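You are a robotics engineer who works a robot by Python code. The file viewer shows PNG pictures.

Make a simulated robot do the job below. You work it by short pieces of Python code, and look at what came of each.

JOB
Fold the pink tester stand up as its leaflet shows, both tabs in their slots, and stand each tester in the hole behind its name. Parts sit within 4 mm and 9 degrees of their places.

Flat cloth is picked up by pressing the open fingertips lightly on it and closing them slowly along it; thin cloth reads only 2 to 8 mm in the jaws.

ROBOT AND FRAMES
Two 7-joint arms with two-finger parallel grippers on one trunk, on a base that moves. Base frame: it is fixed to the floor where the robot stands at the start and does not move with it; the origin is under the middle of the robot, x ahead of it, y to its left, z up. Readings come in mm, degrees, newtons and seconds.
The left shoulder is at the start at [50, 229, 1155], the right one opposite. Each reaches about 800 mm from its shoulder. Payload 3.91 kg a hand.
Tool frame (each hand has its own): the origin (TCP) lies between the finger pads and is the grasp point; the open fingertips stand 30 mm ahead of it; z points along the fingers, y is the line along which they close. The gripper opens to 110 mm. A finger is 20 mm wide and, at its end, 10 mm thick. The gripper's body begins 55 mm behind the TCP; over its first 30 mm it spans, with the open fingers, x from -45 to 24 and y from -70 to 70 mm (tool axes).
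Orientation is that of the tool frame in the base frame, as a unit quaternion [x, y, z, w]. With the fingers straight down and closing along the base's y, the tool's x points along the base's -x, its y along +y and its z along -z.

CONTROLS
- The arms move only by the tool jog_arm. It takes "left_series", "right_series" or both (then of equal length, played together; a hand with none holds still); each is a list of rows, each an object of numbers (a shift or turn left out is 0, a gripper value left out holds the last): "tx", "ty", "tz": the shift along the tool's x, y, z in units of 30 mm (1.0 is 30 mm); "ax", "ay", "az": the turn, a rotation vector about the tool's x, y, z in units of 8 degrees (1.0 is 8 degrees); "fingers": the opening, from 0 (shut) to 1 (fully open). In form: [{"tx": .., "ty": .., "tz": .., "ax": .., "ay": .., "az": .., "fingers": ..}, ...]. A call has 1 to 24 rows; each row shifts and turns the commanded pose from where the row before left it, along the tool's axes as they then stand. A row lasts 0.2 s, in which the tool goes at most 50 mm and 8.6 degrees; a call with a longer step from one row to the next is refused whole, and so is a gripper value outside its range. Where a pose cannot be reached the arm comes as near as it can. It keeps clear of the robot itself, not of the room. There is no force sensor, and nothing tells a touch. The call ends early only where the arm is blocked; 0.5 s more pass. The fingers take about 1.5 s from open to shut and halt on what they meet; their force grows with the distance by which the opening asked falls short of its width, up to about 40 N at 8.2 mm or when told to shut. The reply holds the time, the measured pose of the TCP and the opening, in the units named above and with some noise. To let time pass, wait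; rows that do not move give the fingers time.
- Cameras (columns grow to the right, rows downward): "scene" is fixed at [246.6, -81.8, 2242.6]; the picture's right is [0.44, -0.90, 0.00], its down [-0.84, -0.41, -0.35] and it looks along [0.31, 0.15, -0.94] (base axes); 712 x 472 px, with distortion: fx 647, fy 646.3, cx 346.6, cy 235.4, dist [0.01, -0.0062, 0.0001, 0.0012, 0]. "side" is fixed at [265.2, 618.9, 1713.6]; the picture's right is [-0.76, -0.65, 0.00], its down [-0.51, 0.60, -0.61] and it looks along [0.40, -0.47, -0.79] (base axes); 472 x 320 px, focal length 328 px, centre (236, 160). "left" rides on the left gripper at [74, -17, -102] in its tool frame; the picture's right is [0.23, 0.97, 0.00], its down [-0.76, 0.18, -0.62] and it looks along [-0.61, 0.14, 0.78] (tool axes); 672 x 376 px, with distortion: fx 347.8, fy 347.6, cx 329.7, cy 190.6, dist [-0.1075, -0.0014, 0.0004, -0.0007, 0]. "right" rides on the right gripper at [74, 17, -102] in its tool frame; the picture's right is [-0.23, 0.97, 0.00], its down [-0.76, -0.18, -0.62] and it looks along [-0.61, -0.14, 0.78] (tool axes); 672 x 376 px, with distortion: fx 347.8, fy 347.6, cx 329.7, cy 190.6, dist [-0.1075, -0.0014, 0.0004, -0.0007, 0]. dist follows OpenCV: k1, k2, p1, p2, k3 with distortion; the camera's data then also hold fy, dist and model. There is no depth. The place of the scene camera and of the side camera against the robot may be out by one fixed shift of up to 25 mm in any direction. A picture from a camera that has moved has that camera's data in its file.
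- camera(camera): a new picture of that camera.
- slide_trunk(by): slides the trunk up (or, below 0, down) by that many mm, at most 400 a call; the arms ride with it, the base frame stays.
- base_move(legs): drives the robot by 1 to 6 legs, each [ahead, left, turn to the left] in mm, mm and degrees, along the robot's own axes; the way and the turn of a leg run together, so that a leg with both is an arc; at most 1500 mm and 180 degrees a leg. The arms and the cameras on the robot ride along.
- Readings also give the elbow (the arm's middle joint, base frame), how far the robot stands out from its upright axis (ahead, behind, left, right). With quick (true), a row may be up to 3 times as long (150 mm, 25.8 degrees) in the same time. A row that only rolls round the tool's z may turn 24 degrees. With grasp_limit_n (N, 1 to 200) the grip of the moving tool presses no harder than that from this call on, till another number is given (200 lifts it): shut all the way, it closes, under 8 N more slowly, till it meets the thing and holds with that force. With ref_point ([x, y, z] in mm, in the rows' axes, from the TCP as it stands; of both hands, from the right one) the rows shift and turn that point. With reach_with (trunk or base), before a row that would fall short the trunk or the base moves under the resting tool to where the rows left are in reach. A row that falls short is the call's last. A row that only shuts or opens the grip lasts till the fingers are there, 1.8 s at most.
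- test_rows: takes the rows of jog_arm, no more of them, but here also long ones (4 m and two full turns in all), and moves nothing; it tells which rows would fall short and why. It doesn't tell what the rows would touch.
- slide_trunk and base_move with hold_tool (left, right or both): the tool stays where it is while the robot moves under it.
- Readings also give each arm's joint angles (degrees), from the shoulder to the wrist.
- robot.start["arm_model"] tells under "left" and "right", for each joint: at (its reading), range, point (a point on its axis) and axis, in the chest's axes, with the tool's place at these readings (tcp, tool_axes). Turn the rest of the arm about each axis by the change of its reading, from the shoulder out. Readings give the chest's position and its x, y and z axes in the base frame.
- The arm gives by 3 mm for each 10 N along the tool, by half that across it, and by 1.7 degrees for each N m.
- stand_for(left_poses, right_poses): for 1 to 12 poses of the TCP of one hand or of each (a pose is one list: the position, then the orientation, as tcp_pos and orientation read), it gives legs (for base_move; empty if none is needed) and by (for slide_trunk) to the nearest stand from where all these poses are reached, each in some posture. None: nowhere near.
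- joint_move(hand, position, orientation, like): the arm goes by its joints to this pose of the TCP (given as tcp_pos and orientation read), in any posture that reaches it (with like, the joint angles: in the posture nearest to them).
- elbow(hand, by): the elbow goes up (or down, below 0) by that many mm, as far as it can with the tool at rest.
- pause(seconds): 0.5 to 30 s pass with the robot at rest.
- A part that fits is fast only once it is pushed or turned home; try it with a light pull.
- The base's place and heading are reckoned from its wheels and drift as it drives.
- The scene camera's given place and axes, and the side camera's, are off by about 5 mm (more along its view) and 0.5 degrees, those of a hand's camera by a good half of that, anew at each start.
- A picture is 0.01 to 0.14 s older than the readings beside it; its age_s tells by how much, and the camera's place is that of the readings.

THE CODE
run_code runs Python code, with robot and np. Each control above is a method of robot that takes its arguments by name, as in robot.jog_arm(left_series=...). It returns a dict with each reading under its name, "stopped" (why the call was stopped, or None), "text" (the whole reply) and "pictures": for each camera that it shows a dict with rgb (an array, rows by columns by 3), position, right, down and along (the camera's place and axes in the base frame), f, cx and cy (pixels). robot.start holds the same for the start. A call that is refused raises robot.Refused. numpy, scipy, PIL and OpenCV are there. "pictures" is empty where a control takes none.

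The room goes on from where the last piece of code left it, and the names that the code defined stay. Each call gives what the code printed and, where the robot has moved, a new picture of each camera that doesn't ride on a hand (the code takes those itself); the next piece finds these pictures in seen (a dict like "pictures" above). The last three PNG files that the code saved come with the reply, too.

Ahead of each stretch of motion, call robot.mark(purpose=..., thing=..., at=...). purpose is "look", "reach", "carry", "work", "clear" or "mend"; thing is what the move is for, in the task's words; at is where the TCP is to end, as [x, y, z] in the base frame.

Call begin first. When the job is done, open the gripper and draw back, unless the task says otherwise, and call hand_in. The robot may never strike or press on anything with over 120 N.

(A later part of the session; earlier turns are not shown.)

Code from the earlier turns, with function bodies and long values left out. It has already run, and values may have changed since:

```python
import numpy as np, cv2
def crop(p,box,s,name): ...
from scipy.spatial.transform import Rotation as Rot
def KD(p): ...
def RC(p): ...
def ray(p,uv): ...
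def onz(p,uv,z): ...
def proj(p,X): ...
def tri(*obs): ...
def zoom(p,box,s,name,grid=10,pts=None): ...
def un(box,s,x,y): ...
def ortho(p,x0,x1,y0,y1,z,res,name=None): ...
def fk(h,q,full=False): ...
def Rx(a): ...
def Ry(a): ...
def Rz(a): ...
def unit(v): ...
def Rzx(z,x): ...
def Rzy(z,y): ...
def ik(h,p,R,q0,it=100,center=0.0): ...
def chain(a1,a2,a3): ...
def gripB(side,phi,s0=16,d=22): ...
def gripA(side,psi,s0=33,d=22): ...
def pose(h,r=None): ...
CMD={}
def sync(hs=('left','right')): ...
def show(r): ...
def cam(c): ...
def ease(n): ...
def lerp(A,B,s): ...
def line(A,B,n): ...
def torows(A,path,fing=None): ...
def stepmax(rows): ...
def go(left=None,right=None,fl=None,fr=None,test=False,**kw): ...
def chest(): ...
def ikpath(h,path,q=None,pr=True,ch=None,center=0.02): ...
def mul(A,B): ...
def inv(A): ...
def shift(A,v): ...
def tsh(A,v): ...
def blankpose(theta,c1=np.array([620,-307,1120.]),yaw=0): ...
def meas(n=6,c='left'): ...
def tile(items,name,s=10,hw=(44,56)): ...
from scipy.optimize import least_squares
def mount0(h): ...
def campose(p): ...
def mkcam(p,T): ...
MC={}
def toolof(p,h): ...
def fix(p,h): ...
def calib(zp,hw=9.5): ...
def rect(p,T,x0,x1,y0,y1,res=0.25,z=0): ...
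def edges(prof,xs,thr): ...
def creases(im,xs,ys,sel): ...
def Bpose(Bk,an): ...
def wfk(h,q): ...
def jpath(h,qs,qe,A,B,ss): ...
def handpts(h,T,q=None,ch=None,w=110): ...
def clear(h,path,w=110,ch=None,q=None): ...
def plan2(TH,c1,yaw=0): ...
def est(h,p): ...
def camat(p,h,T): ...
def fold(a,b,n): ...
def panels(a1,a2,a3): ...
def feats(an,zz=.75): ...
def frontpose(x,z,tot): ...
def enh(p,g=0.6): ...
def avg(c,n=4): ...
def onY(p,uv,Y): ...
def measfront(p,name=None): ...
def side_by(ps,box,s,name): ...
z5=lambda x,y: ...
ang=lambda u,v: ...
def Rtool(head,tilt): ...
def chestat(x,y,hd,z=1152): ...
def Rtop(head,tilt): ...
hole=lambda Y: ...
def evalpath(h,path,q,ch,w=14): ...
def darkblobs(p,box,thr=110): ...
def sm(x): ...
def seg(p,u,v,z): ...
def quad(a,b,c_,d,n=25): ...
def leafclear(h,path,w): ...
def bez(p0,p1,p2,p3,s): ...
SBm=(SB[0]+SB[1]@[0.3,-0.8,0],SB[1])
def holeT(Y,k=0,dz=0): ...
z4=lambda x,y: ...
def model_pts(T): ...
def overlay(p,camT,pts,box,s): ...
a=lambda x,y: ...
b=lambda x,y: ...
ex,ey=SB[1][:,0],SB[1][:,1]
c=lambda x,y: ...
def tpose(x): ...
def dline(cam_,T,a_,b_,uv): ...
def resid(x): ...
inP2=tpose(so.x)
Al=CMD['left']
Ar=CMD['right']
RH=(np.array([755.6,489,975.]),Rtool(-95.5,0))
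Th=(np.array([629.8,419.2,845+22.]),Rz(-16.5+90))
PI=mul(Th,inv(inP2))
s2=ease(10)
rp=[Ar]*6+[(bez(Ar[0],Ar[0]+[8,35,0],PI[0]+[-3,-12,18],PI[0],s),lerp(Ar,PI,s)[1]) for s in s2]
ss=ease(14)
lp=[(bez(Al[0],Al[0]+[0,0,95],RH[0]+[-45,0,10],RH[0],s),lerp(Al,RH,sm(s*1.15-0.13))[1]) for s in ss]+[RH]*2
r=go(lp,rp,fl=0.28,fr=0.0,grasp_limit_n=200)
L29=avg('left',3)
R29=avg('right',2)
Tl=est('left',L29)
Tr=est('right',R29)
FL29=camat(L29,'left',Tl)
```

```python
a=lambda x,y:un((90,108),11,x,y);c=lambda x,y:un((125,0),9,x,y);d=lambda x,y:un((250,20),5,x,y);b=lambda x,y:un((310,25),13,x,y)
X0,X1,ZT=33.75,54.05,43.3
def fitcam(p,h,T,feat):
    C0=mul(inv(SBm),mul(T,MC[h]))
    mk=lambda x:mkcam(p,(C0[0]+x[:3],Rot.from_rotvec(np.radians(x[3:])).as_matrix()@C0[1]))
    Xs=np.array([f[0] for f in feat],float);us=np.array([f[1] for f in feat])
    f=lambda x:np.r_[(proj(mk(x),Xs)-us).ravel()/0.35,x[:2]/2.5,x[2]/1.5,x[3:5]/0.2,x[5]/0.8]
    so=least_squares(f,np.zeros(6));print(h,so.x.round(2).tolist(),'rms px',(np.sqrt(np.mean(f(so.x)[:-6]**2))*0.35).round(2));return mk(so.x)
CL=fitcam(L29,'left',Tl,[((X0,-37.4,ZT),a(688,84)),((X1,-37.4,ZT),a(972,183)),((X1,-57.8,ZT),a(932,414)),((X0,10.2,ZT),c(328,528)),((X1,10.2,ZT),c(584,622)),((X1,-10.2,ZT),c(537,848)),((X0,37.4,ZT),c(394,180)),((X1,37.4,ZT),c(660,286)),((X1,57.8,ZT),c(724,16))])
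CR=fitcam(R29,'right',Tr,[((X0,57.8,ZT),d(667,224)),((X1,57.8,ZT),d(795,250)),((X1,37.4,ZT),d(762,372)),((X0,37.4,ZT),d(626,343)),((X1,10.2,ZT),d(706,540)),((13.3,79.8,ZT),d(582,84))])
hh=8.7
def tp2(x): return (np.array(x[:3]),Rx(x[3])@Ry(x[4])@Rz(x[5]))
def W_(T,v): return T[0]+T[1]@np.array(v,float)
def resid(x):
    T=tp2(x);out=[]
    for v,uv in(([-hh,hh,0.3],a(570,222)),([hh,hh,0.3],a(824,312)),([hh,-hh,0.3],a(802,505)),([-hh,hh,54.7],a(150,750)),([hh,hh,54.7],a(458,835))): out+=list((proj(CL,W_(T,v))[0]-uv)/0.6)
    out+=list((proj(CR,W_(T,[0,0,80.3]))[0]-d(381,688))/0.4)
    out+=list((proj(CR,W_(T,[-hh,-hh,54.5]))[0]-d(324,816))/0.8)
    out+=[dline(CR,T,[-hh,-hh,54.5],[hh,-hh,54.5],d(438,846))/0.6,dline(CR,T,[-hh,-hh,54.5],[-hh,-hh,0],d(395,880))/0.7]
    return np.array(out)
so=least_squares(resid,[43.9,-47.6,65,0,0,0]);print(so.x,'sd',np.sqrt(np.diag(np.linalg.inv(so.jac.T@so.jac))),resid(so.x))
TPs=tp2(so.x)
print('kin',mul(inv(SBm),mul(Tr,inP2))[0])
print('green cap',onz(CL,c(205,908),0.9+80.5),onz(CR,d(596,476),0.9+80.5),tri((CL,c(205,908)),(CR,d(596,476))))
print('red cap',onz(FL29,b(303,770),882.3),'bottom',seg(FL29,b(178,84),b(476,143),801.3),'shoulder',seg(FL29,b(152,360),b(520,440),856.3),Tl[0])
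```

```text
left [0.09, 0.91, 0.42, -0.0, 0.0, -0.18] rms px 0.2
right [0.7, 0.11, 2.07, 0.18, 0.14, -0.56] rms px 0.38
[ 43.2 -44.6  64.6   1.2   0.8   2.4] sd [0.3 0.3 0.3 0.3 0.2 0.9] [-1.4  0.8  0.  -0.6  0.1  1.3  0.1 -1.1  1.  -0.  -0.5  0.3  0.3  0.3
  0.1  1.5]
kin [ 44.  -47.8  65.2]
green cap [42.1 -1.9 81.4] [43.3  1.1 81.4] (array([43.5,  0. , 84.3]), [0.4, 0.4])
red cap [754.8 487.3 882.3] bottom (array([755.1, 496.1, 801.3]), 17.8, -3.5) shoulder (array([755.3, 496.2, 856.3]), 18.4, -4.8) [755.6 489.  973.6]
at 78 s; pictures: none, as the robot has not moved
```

```python
Tnow=mul(SBm,TPs);Tgt=mul(SBm,(np.array([43.9,-47.4,48.5]),np.eye(3)))
Dl=mul(Tgt,inv(Tnow));A=CMD['right'];E=mul(Dl,A)
print(E[0]-A[0])
r=go(right=line(A,E,4),fr=0.0)
L30=avg('left',3);R30=avg('right',2)
Tl=est('left',L30);Tr=est('right',R30)
zoom(enh(L30,0.8),(100,105,190,190),11,'a.png',10);zoom(enh(R30,0.7),(250,20,430,230),5,'b.png',20)
```

```text
[ -1.5  -0.6 -15.7]
{'right_series': (4, array([5.3, 0.9]))}
t 79.2 stopped None base [197.8, 329.9, 3.8] chest [202.0, 331.8, 1152.1]
  left [756.1 490.  974.2] w 30.6 dp [ 0.5  1.  -0.8] dR [-0.2  0.2 -0.3] q [ 100.   21. -105.   69.  103.  -83.  -53.]
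  right [631.9 407.2 950.8] w 14.3 dp [1.1 1.7 0.7] dR [-0.2  0.   0.1] q [ 71.  30. -80.  99. -80.  51. -35.]
left read-CMD [ 0.5  1.  -0.8] cam-CMD [-0.6 -0.8 -1.6] dR [-0.15, 0.17, -0.34] [-0.08, 0.33, -0.24]
right read-CMD [1.1 1.7 0.7] cam-CMD [ 0.7  0.5 -0.1] dR [-0.18, 0.0, 0.08] [-0.14, 0.02, 0.21]
at 79 s; pictures: scene, side, a.png, b.png
```

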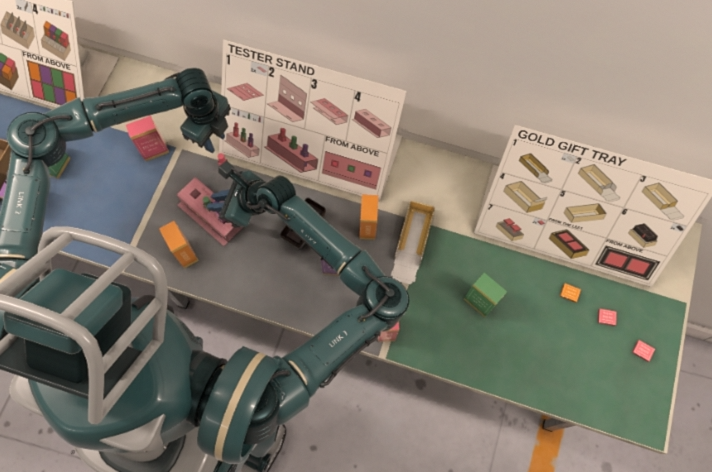

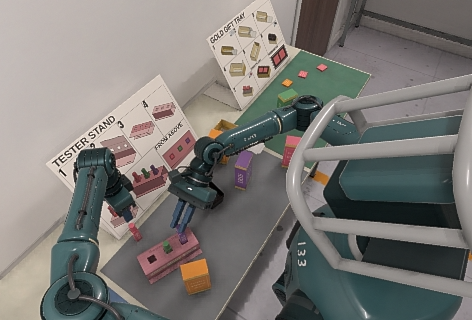

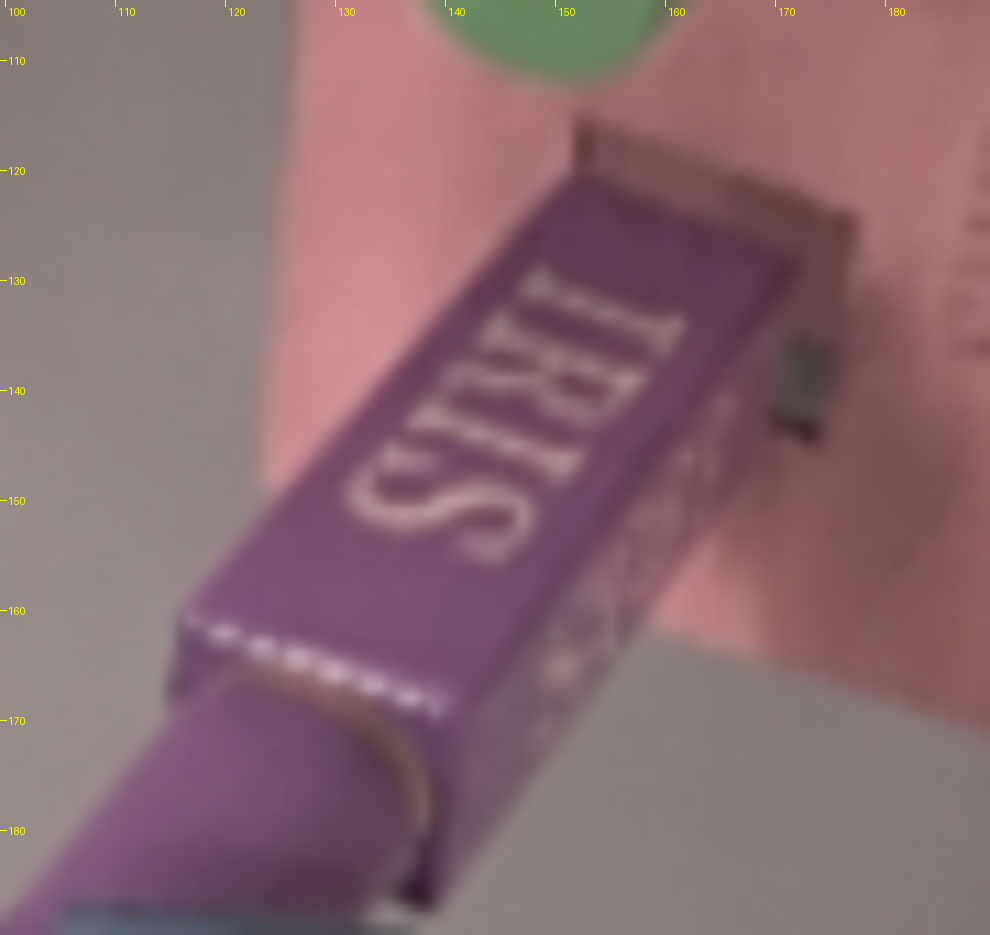

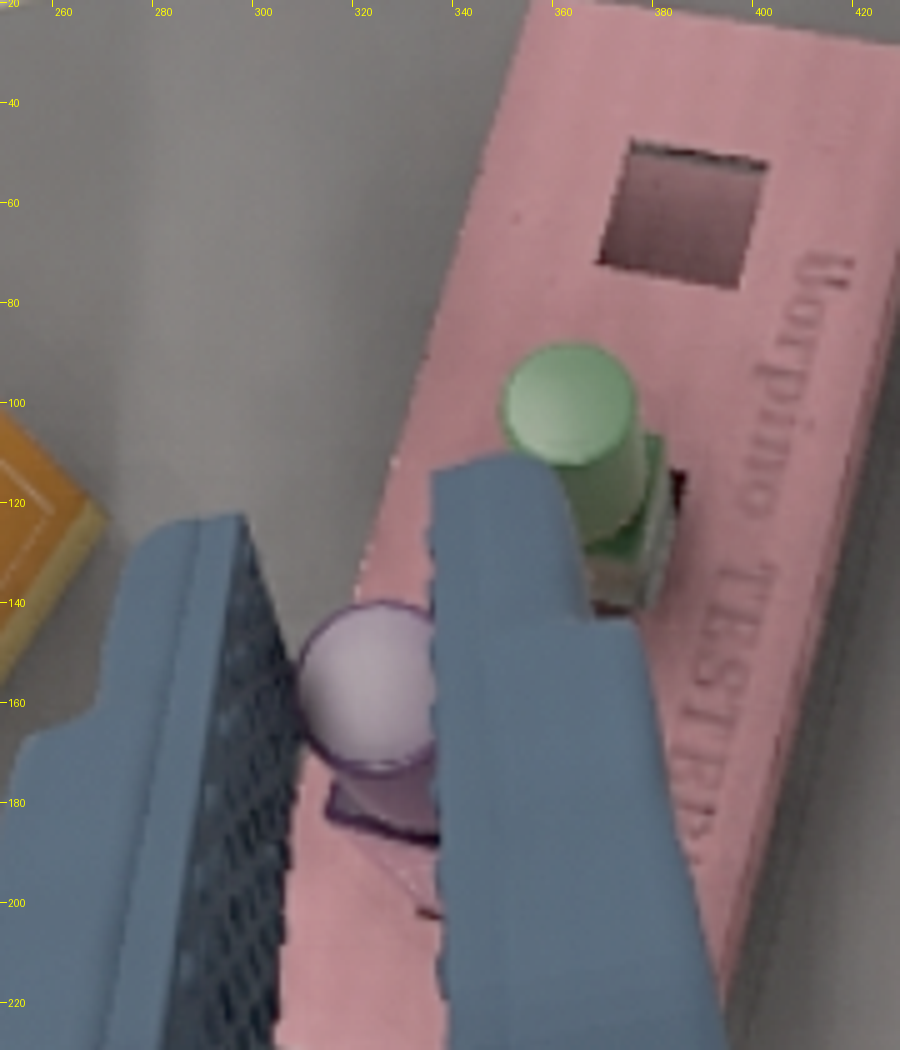

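```python
a=lambda x,y:un((100,105),11,x,y)
CR=fitcam(R30,'right',Tr,[((X0,57.8,ZT),d(631,138)),((X1,57.8,ZT),d(770,161)),((X1,37.4,ZT),d(739,290)),((X0,37.4,ZT),d(595,263)),((X1,10.2,ZT),d(688,471)),((X0,-57.8,ZT),d(414,913))])
def resid(x):
    T=tp2(x);out=[]
    for v,uv in(([-hh,hh,0.3],a(567,170)),([hh,hh,0.3],a(803,258)),([-hh,hh,54.7],a(178,608)),([hh,hh,54.7],a(468,708)),([hh,-hh,54.7],a(438,912))): out+=list((proj(CL,W_(T,v))[0]-uv)/0.6)
    out+=list((proj(CR,W_(T,[0,0,80.3]))[0]-d(381,688))/0.4)
    out+=list((proj(CR,W_(T,[-hh,-hh,54.5]))[0]-d(324,816))/0.8)
    out+=[dline(CR,T,[-hh,-hh,54.5],[hh,-hh,54.5],d(438,846))/0.6,dline(CR,T,[-hh,-hh,54.5],[-hh,-hh,0],d(395,880))/0.7,dline(CR,T,[-hh,-hh,0],[hh,-hh,0],d(432,908))/0.7]
    return np.array(out)
so=least_squares(resid,[43.9,-47.6,48,0,0,0]);print(so.x,'sd',np.sqrt(np.diag(np.linalg.inv(so.jac.T@so.jac))),resid(so.x))
TPs=tp2(so.x);print(proj(CL,[X0,-37.4,ZT]),a(577,113))
```

```text
right [-0.59, 1.61, 1.4, 0.08, 0.03, -0.58] rms px 0.19
[ 43.3 -47.7  47.9  -1.   -0.2  -0.3] sd [0.3 0.3 0.3 0.3 0.3 0.9] [-1.   0.2  0.5  0.3  0.1 -0.8  0.6 -0.6  0.8  1.3 -0.3 -0.4 -0.2  0.5
 -0.6 -0.3  1.2]
[[152.2 115.1]] (151.95454545454544, 114.77272727272728)
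at 79 s; pictures: none, as the robot has not moved
```

```python
A=CMD['right'];c0=shift(A,0.5*ex)
r=go(right=[shift(c0,[0,0,-d_]) for d_ in(2,4.5,7.5,10)],fr=0.0)
L31=avg('left',2);R31=cam('right');Tr=est('right',R31)
zoom(enh(L31,0.8),(100,105,190,190),9,'a.png',10);side_by([R30,R31],(290,110,400,220),5,'b.png')
```

```text
{'right_series': (4, array([3., 0.]))}
t 80.4 stopped None base [197.7, 329.9, 3.8] chest [202.0, 331.8, 1152.1]
  left [756.  490.  974.2] w 30.6 dp [ 0.4  1.  -0.8] dR [-0.2  0.2 -0.3] q [ 100.   21. -105.   69.  103.  -83.  -53.]
  right [630.8 405.7 940.7] w 14.3 dp [-0.5  0.3  0.6] dR [-0.2  0.   0.1] q [ 70.  29. -80.  99. -80.  50. -36.]
right read-CMD [-0.5  0.3  0.6] cam-CMD [0.6 0.4 1.2] dR [-0.18, 0.0, 0.08] [-0.12, -0.0, 0.08]
at 80 s; pictures: scene, side, a.png, b.png
```

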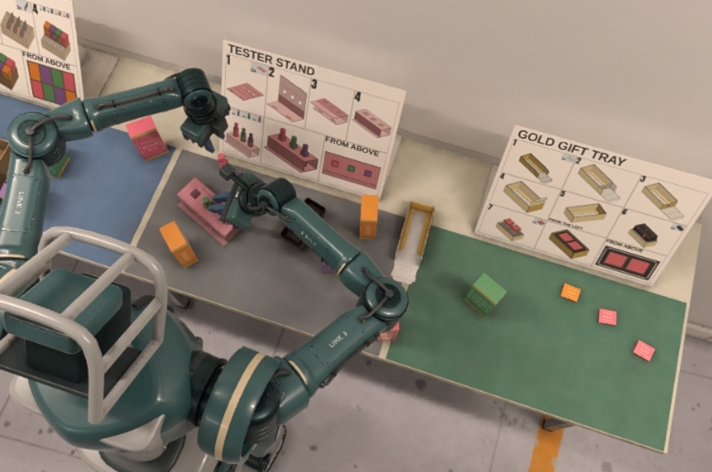

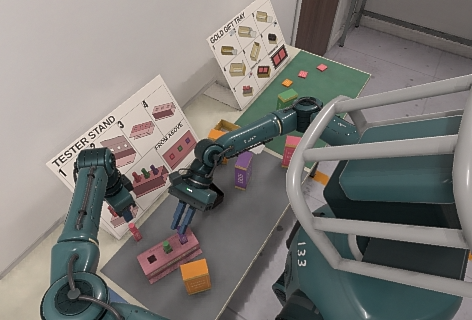

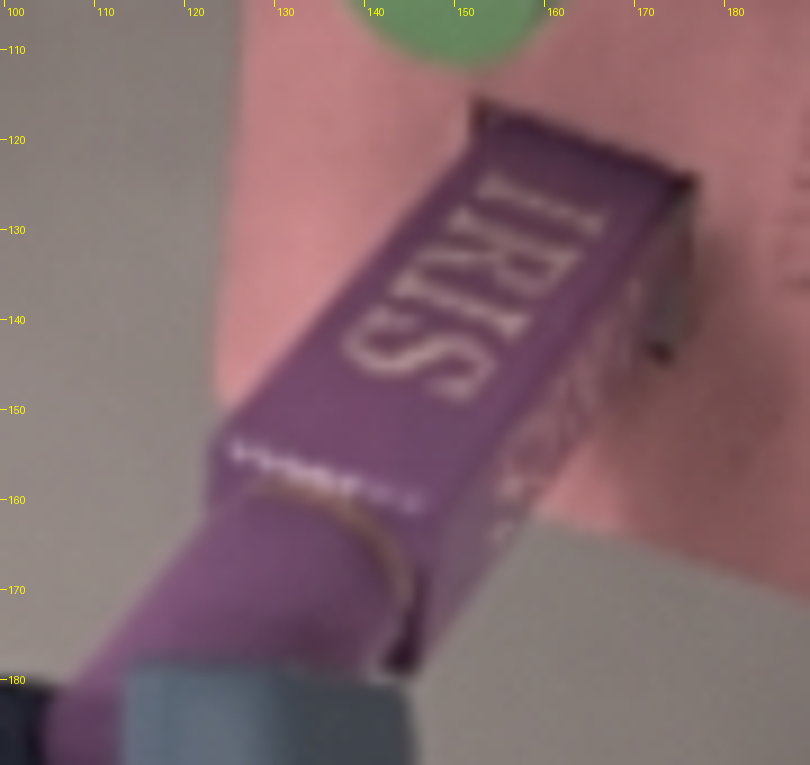

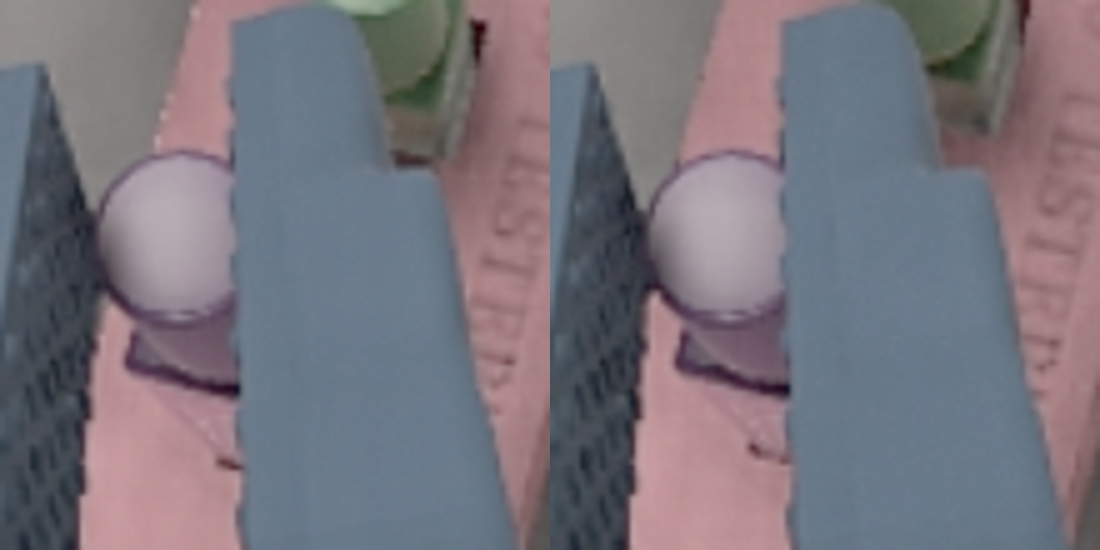

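```python
A=CMD['right'];E=shift(A,np.array([0,0,-37.8])-0.4*ey)
r=go(right=[lerp(A,E,s) for s in(0.2,0.45,0.7,0.87,0.96,1)],fr=0.0)
L32=avg('left',2);R32=cam('right');Tr=est('right',R32)
zoom(enh(L32,0.8),(80,40,230,200),6,'a.png',10);side_by([R31,R32],(270,40,420,220),4,'b.png')
```

```text
{'right_series': (6, array([9.5, 0. ]))}
t 81.8 stopped None base [197.7, 329.9, 3.8] chest [201.7, 331.8, 1152.1]
  left [755.9 489.9 974.4] w 30.6 dp [ 0.3  0.9 -0.6] dR [-0.2  0.2 -0.3] q [ 100.   21. -105.   69.  103.  -83.  -53.]
  right [631.3 405.9 906.1] w 14.3 dp [0.2 0.9 3.8] dR [-0.  -0.   0.1] q [ 66.  29. -81.  97. -82.  48. -40.]
right read-CMD [0.2 0.9 3.8] cam-CMD [ 0.2 -0.4  3.2] dR [-0.0, -0.02, 0.15] [0.09, 0.05, 0.3]
at 82 s; pictures: scene, side, a.png, b.png
```

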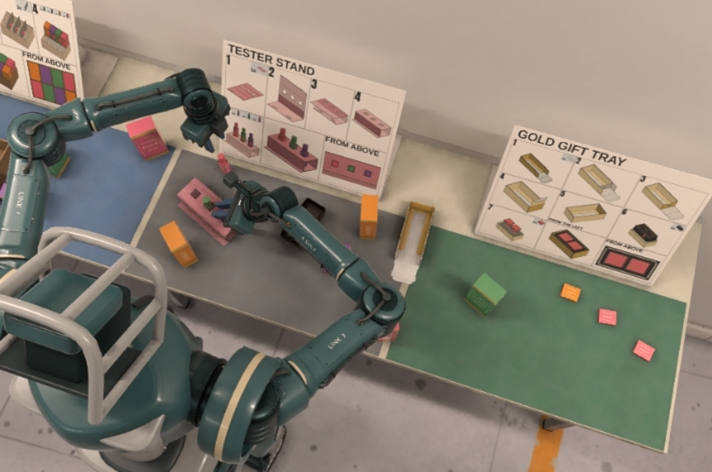

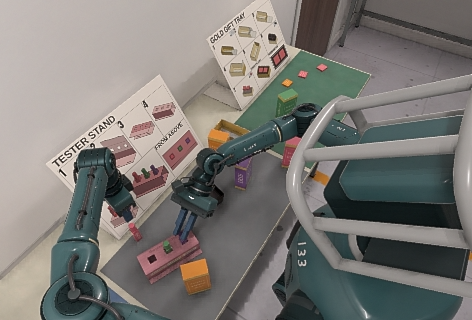

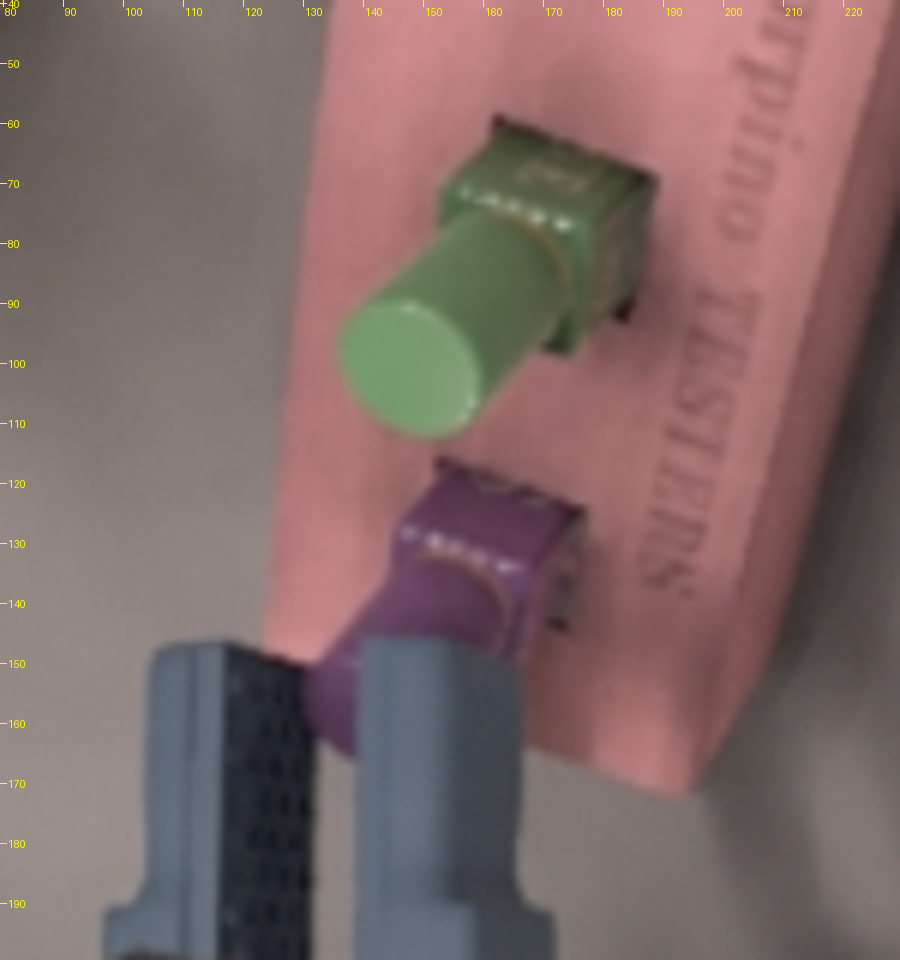

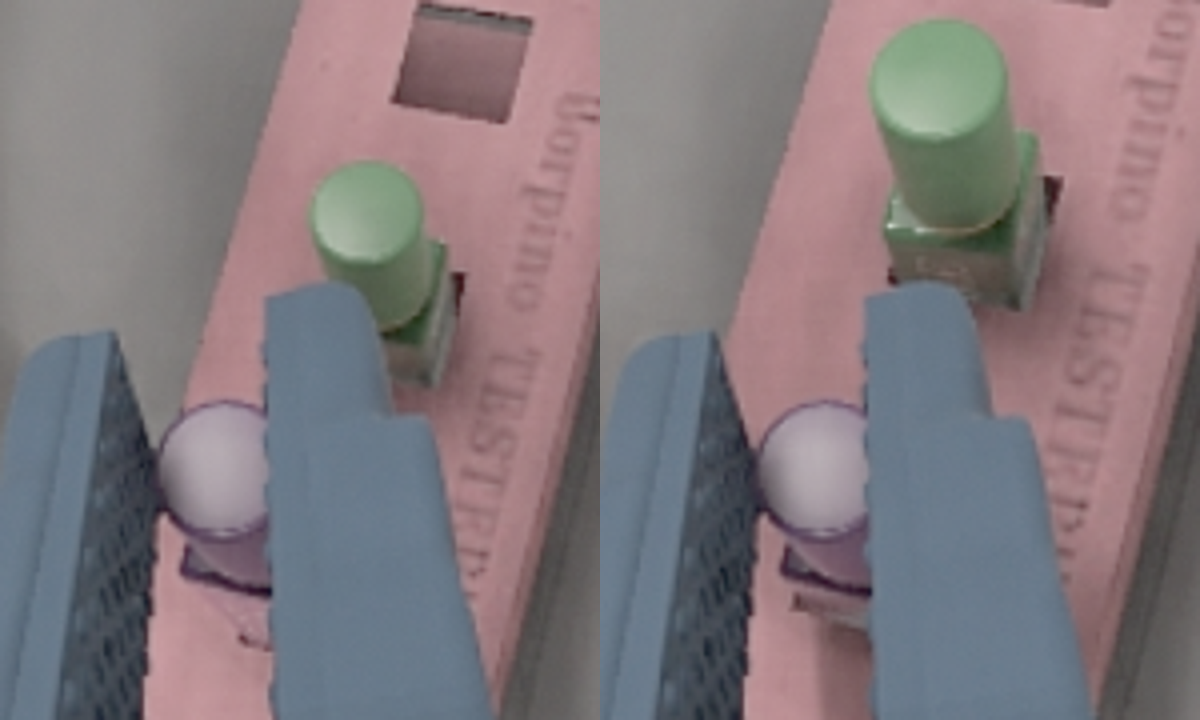

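```python
Ar=CMD['right'];Al=CMD['left']
RW=(np.array([622,285,1015.]),Ar[1])
robot.mark(purpose='clear',thing='IRIS tester',at=RW[0].round().tolist())
r=go(right=[shift(Ar,[0,0,2.5])],fr=0.26)
Ar=CMD['right']
rp=[(bez(Ar[0],Ar[0]+[2,-15,45],RW[0]+[0,35,-10],RW[0],s),Ar[1]) for s in ease(9)]
RG=(np.array([754.7,487.2,878.6]),Rtool(-94.6,0))
lp=line(Al,shift(RG,[0,0,40]),7)+[shift(RG,[0,0,40])]*2
clear('right',rp,30)
print('hands',min(np.linalg.norm(p-q)-a_-b_ for T,U in zip(lp,rp) for p,a_ in handpts('left',T,w=30) for q,b_ in handpts('right',U,w=30)))
robot.mark(purpose='reach',thing='ROSE tester',at=RG[0].round().tolist())
r=go(lp,rp,fl=0.28,fr=0.26)
L33=avg('left',2);R33=avg('right',2);Tl=est('left',L33);Tr=est('right',R33)
zoom(L33,(260,30,420,190),6,'a.png',10);zoom(R33,(0,0,672,376),2,'b.png',50)
```

```text
{'right_series': (1, array([2.5, 0. ]))}
t 82.6 stopped None base [197.8, 329.9, 3.8] chest [202.0, 331.8, 1152.0]
  left [756.1 490.  974.2] w 30.6 dp [ 0.5  1.  -0.8] dR [-0.2  0.2 -0.3] q [ 100.   21. -105.   69.  103.  -83.  -53.]
  right [631.4 405.8 906.1] w 28.4 dp [0.3 0.8 1.3] dR [-0.   0.6  0.1] q [ 66.  29. -81.  96. -81.  48. -40.]
right {'rose': (63, 0), 'purple': (69, 0), 'amber': (51, 0)} q [ 73.  51. -71. 111. -67.  61. -42.]
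hands 50.694641293199425
{'left_series': (9, array([11.6,  0.2])), 'right_series': (9, array([28.6,  0. ]))}
t 84.9 stopped None base [197.8, 329.9, 3.8] chest [201.8, 331.4, 1150.0]
  left [754.3 485.7 918.7] w 30.6 dp [-0.4 -1.5  0.1] dR [-0.3  0.2 -0. ] q [  96.   20. -108.   69.  101.  -77.  -52.]
  right [ 622.7  285.8 1016.4] w 28.4 dp [0.7 0.8 1.4] dR [-0.   0.3 -0.1] q [ 74.  50. -72. 110. -66.  61. -42.]
left read-CMD [-0.4 -1.5  0.1] cam-CMD [-0.3 -2.   0. ] dR [-0.32, 0.17, -0.02] [-0.17, 0.09, -0.05]
right read-CMD [0.7 0.8 1.4] cam-CMD [0.8 0.  1.8] dR [-0.02, 0.26, -0.08] [0.06, 0.34, 0.12]
at 85 s; pictures: scene, side, a.png, b.png
```

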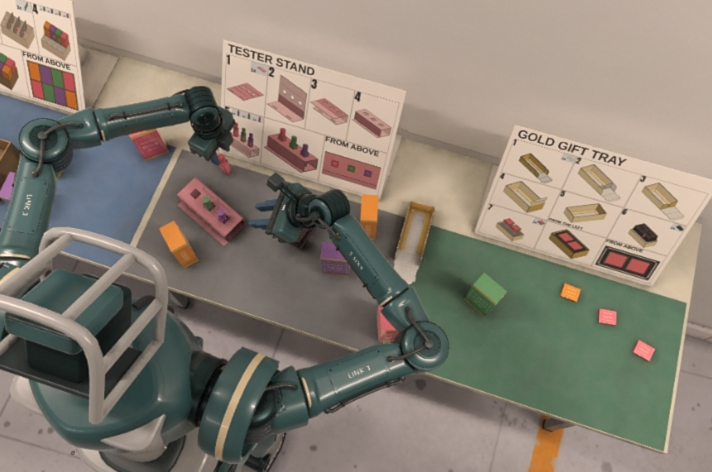

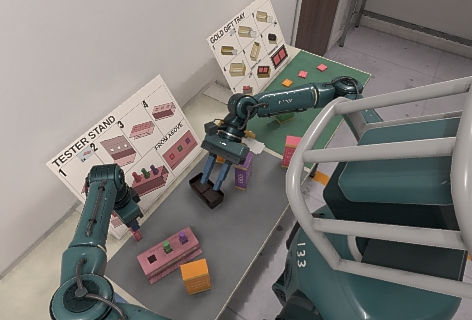

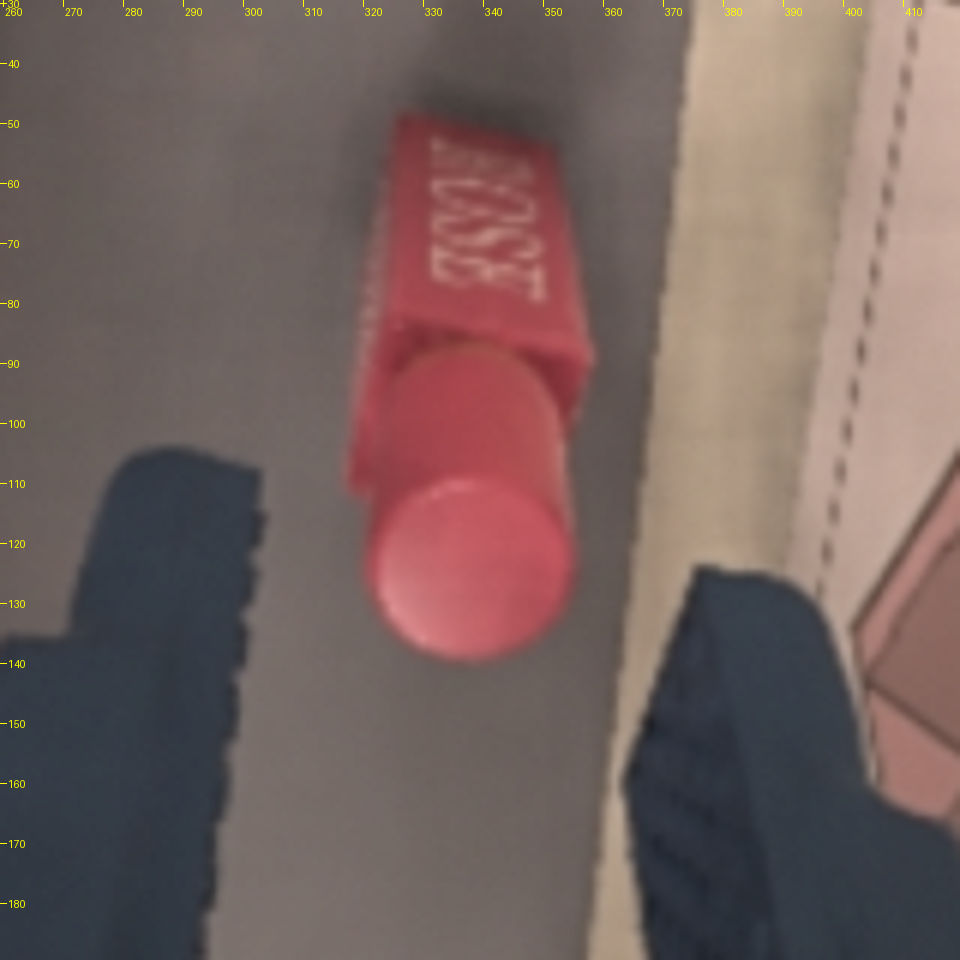

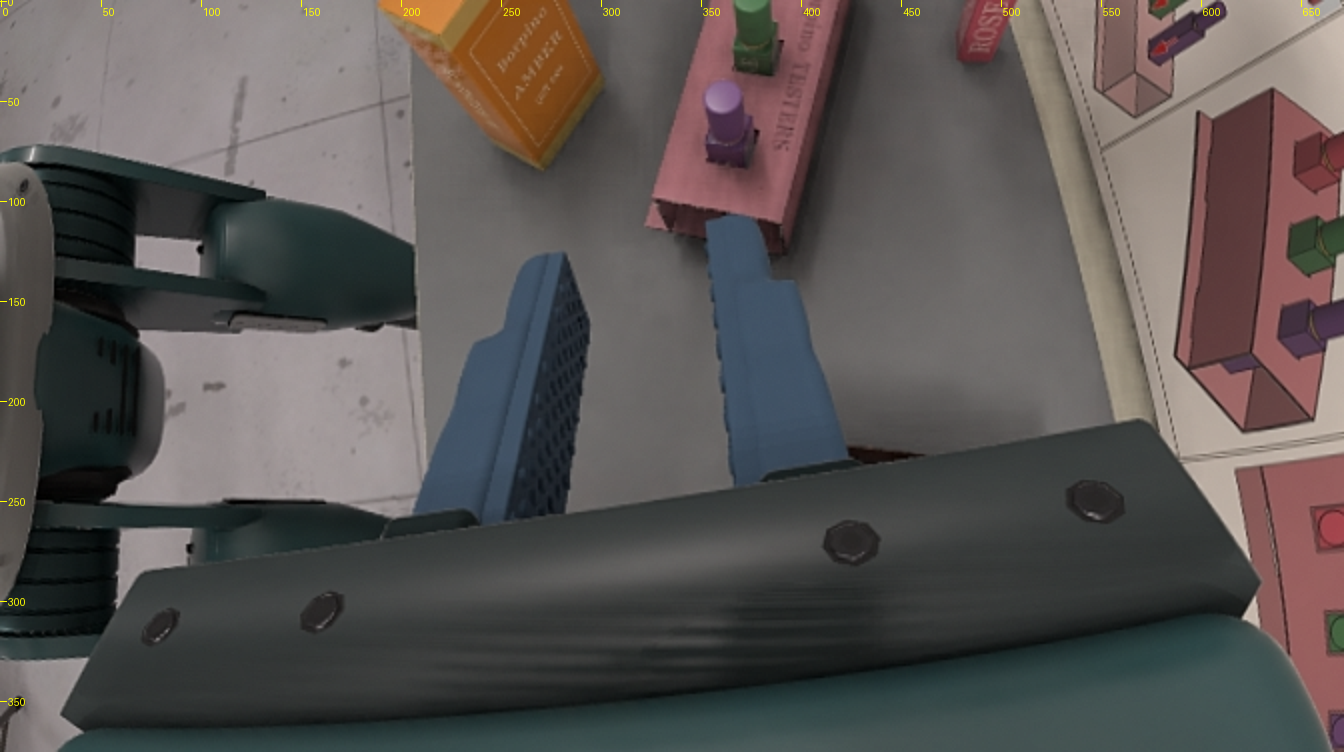

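```python
FL33=camat(L33,'left',Tl);b=lambda x,y:un((260,30),6,x,y)
cp=onz(FL33,b(471,568),882.3);print(cp,seg(FL33,b(396,110),b(557,148),801.3),seg(FL33,b(383,308),b(598,355),856.3),Tl[0])
A=CMD['left'];dxy=(cp-Tl[0])*[1,1,0];E=shift(A,dxy*0.8+[0,0,877.5-Tl[0][2]])
r=go([shift(A,dxy*0.8+[0,0,-4])]+line(shift(A,dxy*0.8+[0,0,-4]),E,5),fl=0.26)
r=go([E],fl=0.0,grasp_limit_n=200)
L34=avg('left',2);Tl=est('left',L34)
zoom(L34,(270,40,400,200),6,'a.png',10)
```

```text
[755.6 486.6 882.3] (array([756. , 495.4, 801.3]), 17.4, -4.5) (array([756.3, 495.1, 856.3]), 18.5, -4.1) [754.3 485.4 918.7]
{'left_series': (6, array([10.3,  0. ]))}
t 86.4 stopped None base [197.7, 329.9, 3.8] chest [201.8, 331.4, 1150.1]
  left [754.6 486.6 876.3] w 28.4 dp [-1.1 -1.5 -1.1] dR [-0.3  0.2 -0. ] q [  91.   20. -109.   67.   98.  -74.  -52.]
  right [ 622.9  286.1 1015.9] w 28.4 dp [0.9 1.1 0.9] dR [-0.1  0.4  0.2] q [ 74.  50. -72. 110. -66.  61. -42.]
{'left_series': (1, array([0., 0.]))}
t 87.2 stopped None base [197.7, 329.9, 3.8] chest [201.8, 331.4, 1150.1]
  left [754.6 486.5 876.1] w 17.1 dp [-1.1 -1.6 -1.3] dR [-0.3  0.2 -0. ] q [  91.   20. -109.   67.   98.  -74.  -52.]
  right [ 622.9  286.1 1015.9] w 28.4 dp [0.9 1.1 0.9] dR [-0.1  0.4  0.2] q [ 74.  50. -72. 110. -66.  61. -42.]
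left read-CMD [-1.1 -1.6 -1.3] cam-CMD [-1.7 -2.6  0.4] dR [-0.32, 0.17, -0.02] [-0.17, 0.15, -0.14]
at 87 s; pictures: scene, side, a.png
```

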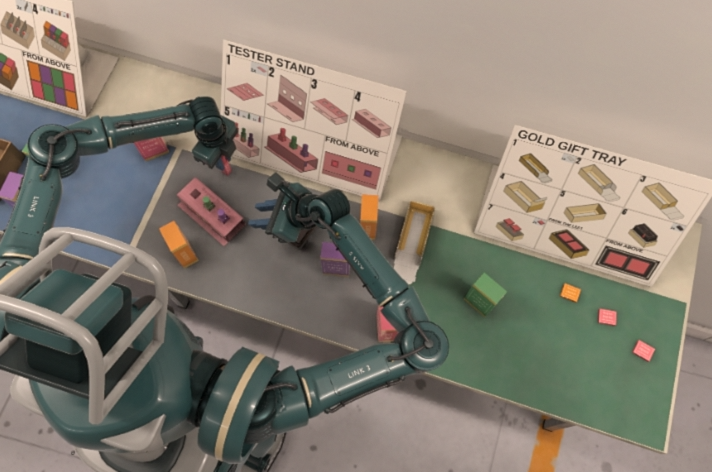

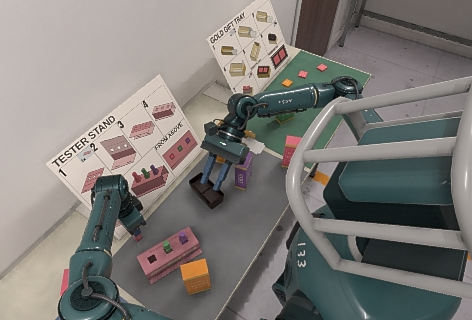

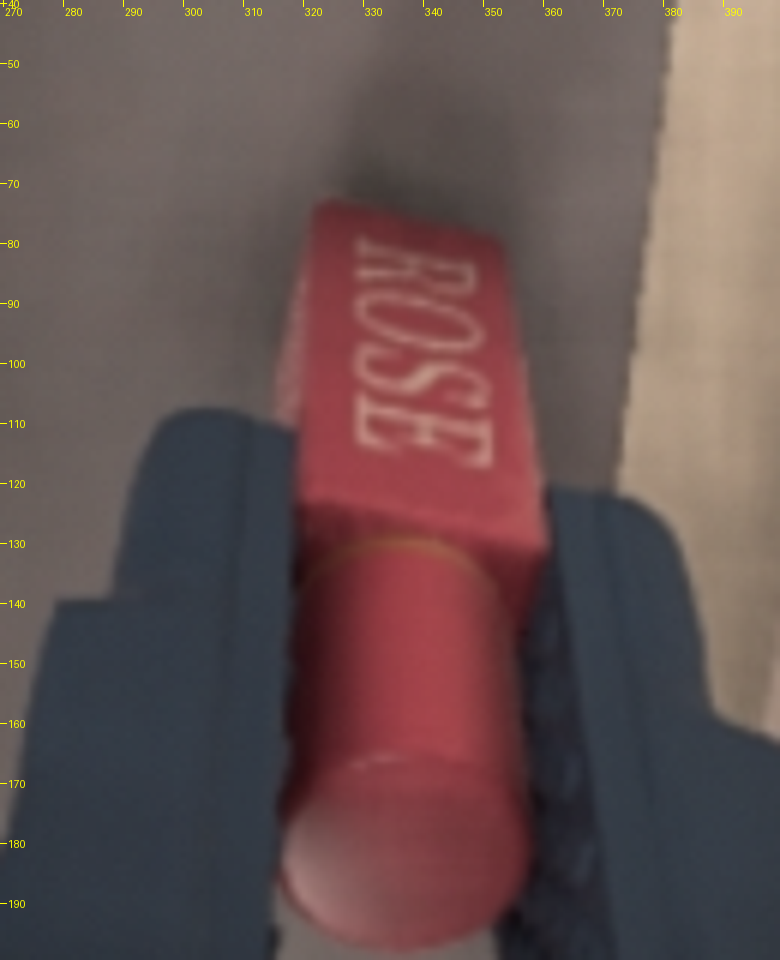

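```python
FL34=camat(L34,'left',Tl);b=lambda x,y:un((270,40),6,x,y)
m,w_,an=seg(FL34,b(315,197),b(508,238),801.3);print(m,w_,an)
TR_=(m+Rz(-94.6)@[8.8,0,0],Rz(-94.6));inR=mul(inv(Tl),TR_);print(inR[0])
A=CMD['left'];off=Tl[0]-A[0]
Th=(np.array([657.1,511.1,845+26.]),Rz(-16.7-90))
E=shift(mul(Th,inv(inR)),-off*0.7)
lp=[A,shift(A,[0,0,2]),shift(A,[0,0,7])]+[(bez(A[0]+[0,0,7],A[0]+[0,0,100],E[0]+[25,-5,35],E[0],s),lerp(A,E,sm(s))[1]) for s in ease(11)]
print(np.array([mul(T,inR)[0] for T in lp]));clear('left',lp+[shift(E,[0,0,-68])],18)
robot.mark(purpose='carry',thing='ROSE tester',at=shift(E,[0,0,-68])[0].round().tolist())
r=go(lp,fl=0.0)
L35=avg('left',3);R35=cam('right');Tl=est('left',L35)
zoom(L35,(240,0,440,200),5,'a.png',20);side_by([L34,L35],(290,55,380,205),6,'b.png')
```

```text
[754.9 495.2 801.3] 17.6 -3.7
[ 0.7  0.  75.6]
[[755.8 488.9 801.8]
 [755.8 488.9 803.8]
 [755.8 488.9 808.8]
 [755.6 488.9 817.2]
 [753.7 489.4 834.3]
 [747.4 491.  856. ]
 [736.9 493.7 873.2]
 [723.6 497.  884.5]
 [708.8 500.7 890.4]
 [693.5 504.5 891.3]
 [679.  507.9 887.7]
 [667.  510.7 880.7]
 [660.5 512.1 874.5]
 [658.1 512.6 871.3]]
left {'amber': (23, 14), 'pinkbox': (64, 14)} q [  95.   35. -111.   98.   92.  -71.  -49.]
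{'left_series': (14, array([22.7,  2.1]))}
t 90.4 stopped None base [197.7, 329.9, 3.8] chest [201.2, 331.8, 1150.6]
  left [656.2 512.7 946.8] w 17.1 dp [-1.9  0.5 -0.2] dR [ 0.   0.2 -0.1] q [ 102.   36. -109.  100.   99.  -77.  -50.]
  right [ 622.9  286.  1016. ] w 28.4 dp [0.9 1.  1. ] dR [-0.1  0.4  0.2] q [ 74.  50. -72. 110. -66.  60. -42.]
left read-CMD [-1.9  0.5 -0.2] cam-CMD [-1.5 -1.2  1.2] dR [0.02, 0.22, -0.06] [-0.1, 0.38, 0.01]
at 90 s; pictures: scene, side, a.png, b.png
```

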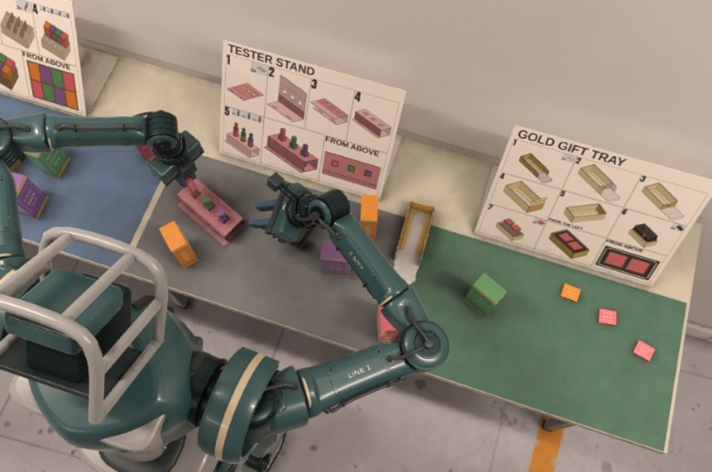

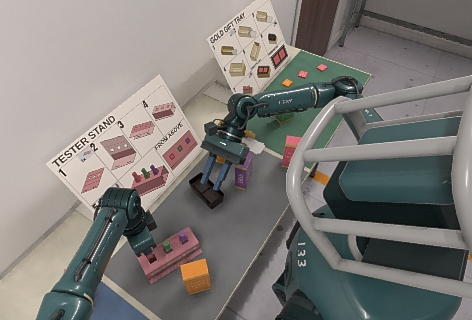

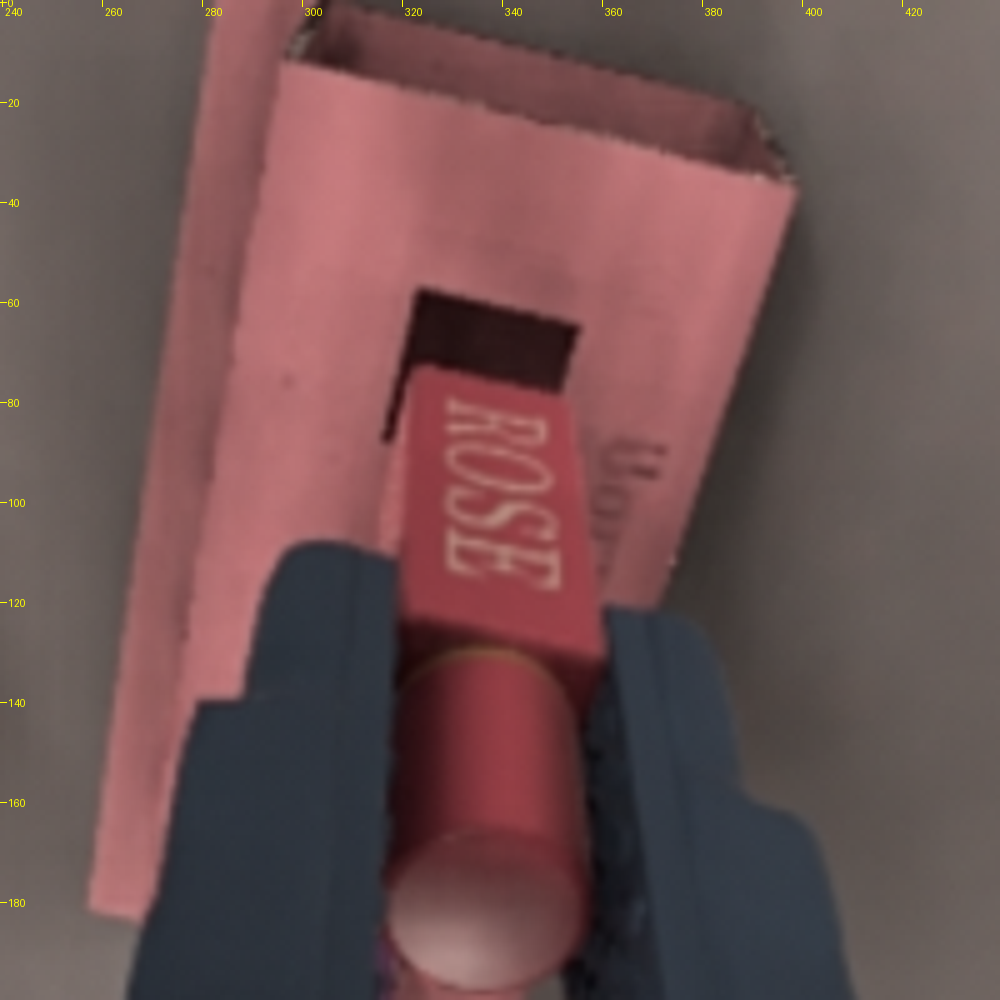

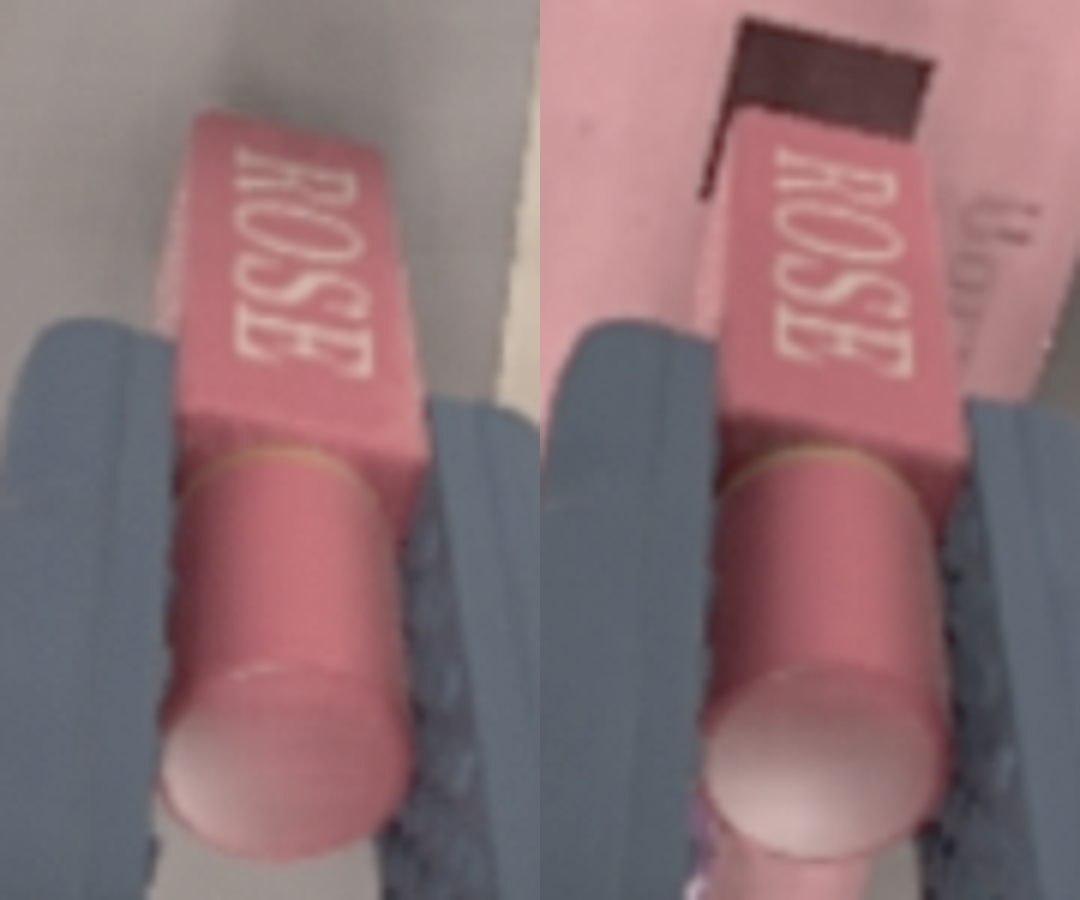

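```python
FL35=camat(L35,'left',Tl);d=lambda x,y:un((240,0),5,x,y)
Zt=844.6
m,w_,an=seg(FL35,d(418,286),d(583,326),Zt);hc=m-10.15*ey;print(hc,w_,an,seg(FL35,d(418,286),d(382,444),Zt))
ft=mul(Tl,inR);print(ft[0],np.degrees(np.arctan2(ft[1][1,0],ft[1][0,0])),ft[1][:,2]*57.3)
dv=hc+[0,0,5]-ft[0];print(dv)
A=CMD['left'];E=shift(A,dv)
r=go(line(A,E,4),fl=0.0)
L36=avg('left',3);Tl=est('left',L36);FL36=camat(L36,'left',Tl)
zoom(enh(L36,0.8),(305,55,370,135),12,'a.png',10)
```

```text
[656.6 510.  844.6] 20.3 -17.1 (array([646.9, 512.9, 844.6]), 20.5, -107.0)
[656.  512.2 871.8] -106.72257660788301 [ 0.3  0.  57.3]
[  0.7  -2.2 -22.2]
{'left_series': (4, array([7.5, 0. ]))}
t 91.6 stopped None base [197.7, 329.9, 3.8] chest [201.2, 331.8, 1150.7]
  left [656.9 508.5 924.2] w 17.1 dp [-1.9 -1.5 -0.6] dR [-0.1  0.2 -0.1] q [ 100.   36. -110.   99.   96.  -75.  -50.]
  right [ 622.9  286.1 1015.9] w 28.4 dp [0.9 1.1 0.9] dR [-0.1  0.4  0.2] q [ 74.  50. -72. 110. -66.  60. -42.]
left read-CMD [-1.9 -1.5 -0.6] cam-CMD [-1.5 -1.   1.2] dR [-0.14, 0.25, -0.05] [-0.17, 0.3, -0.1]
at 92 s; pictures: scene, side, a.png
```

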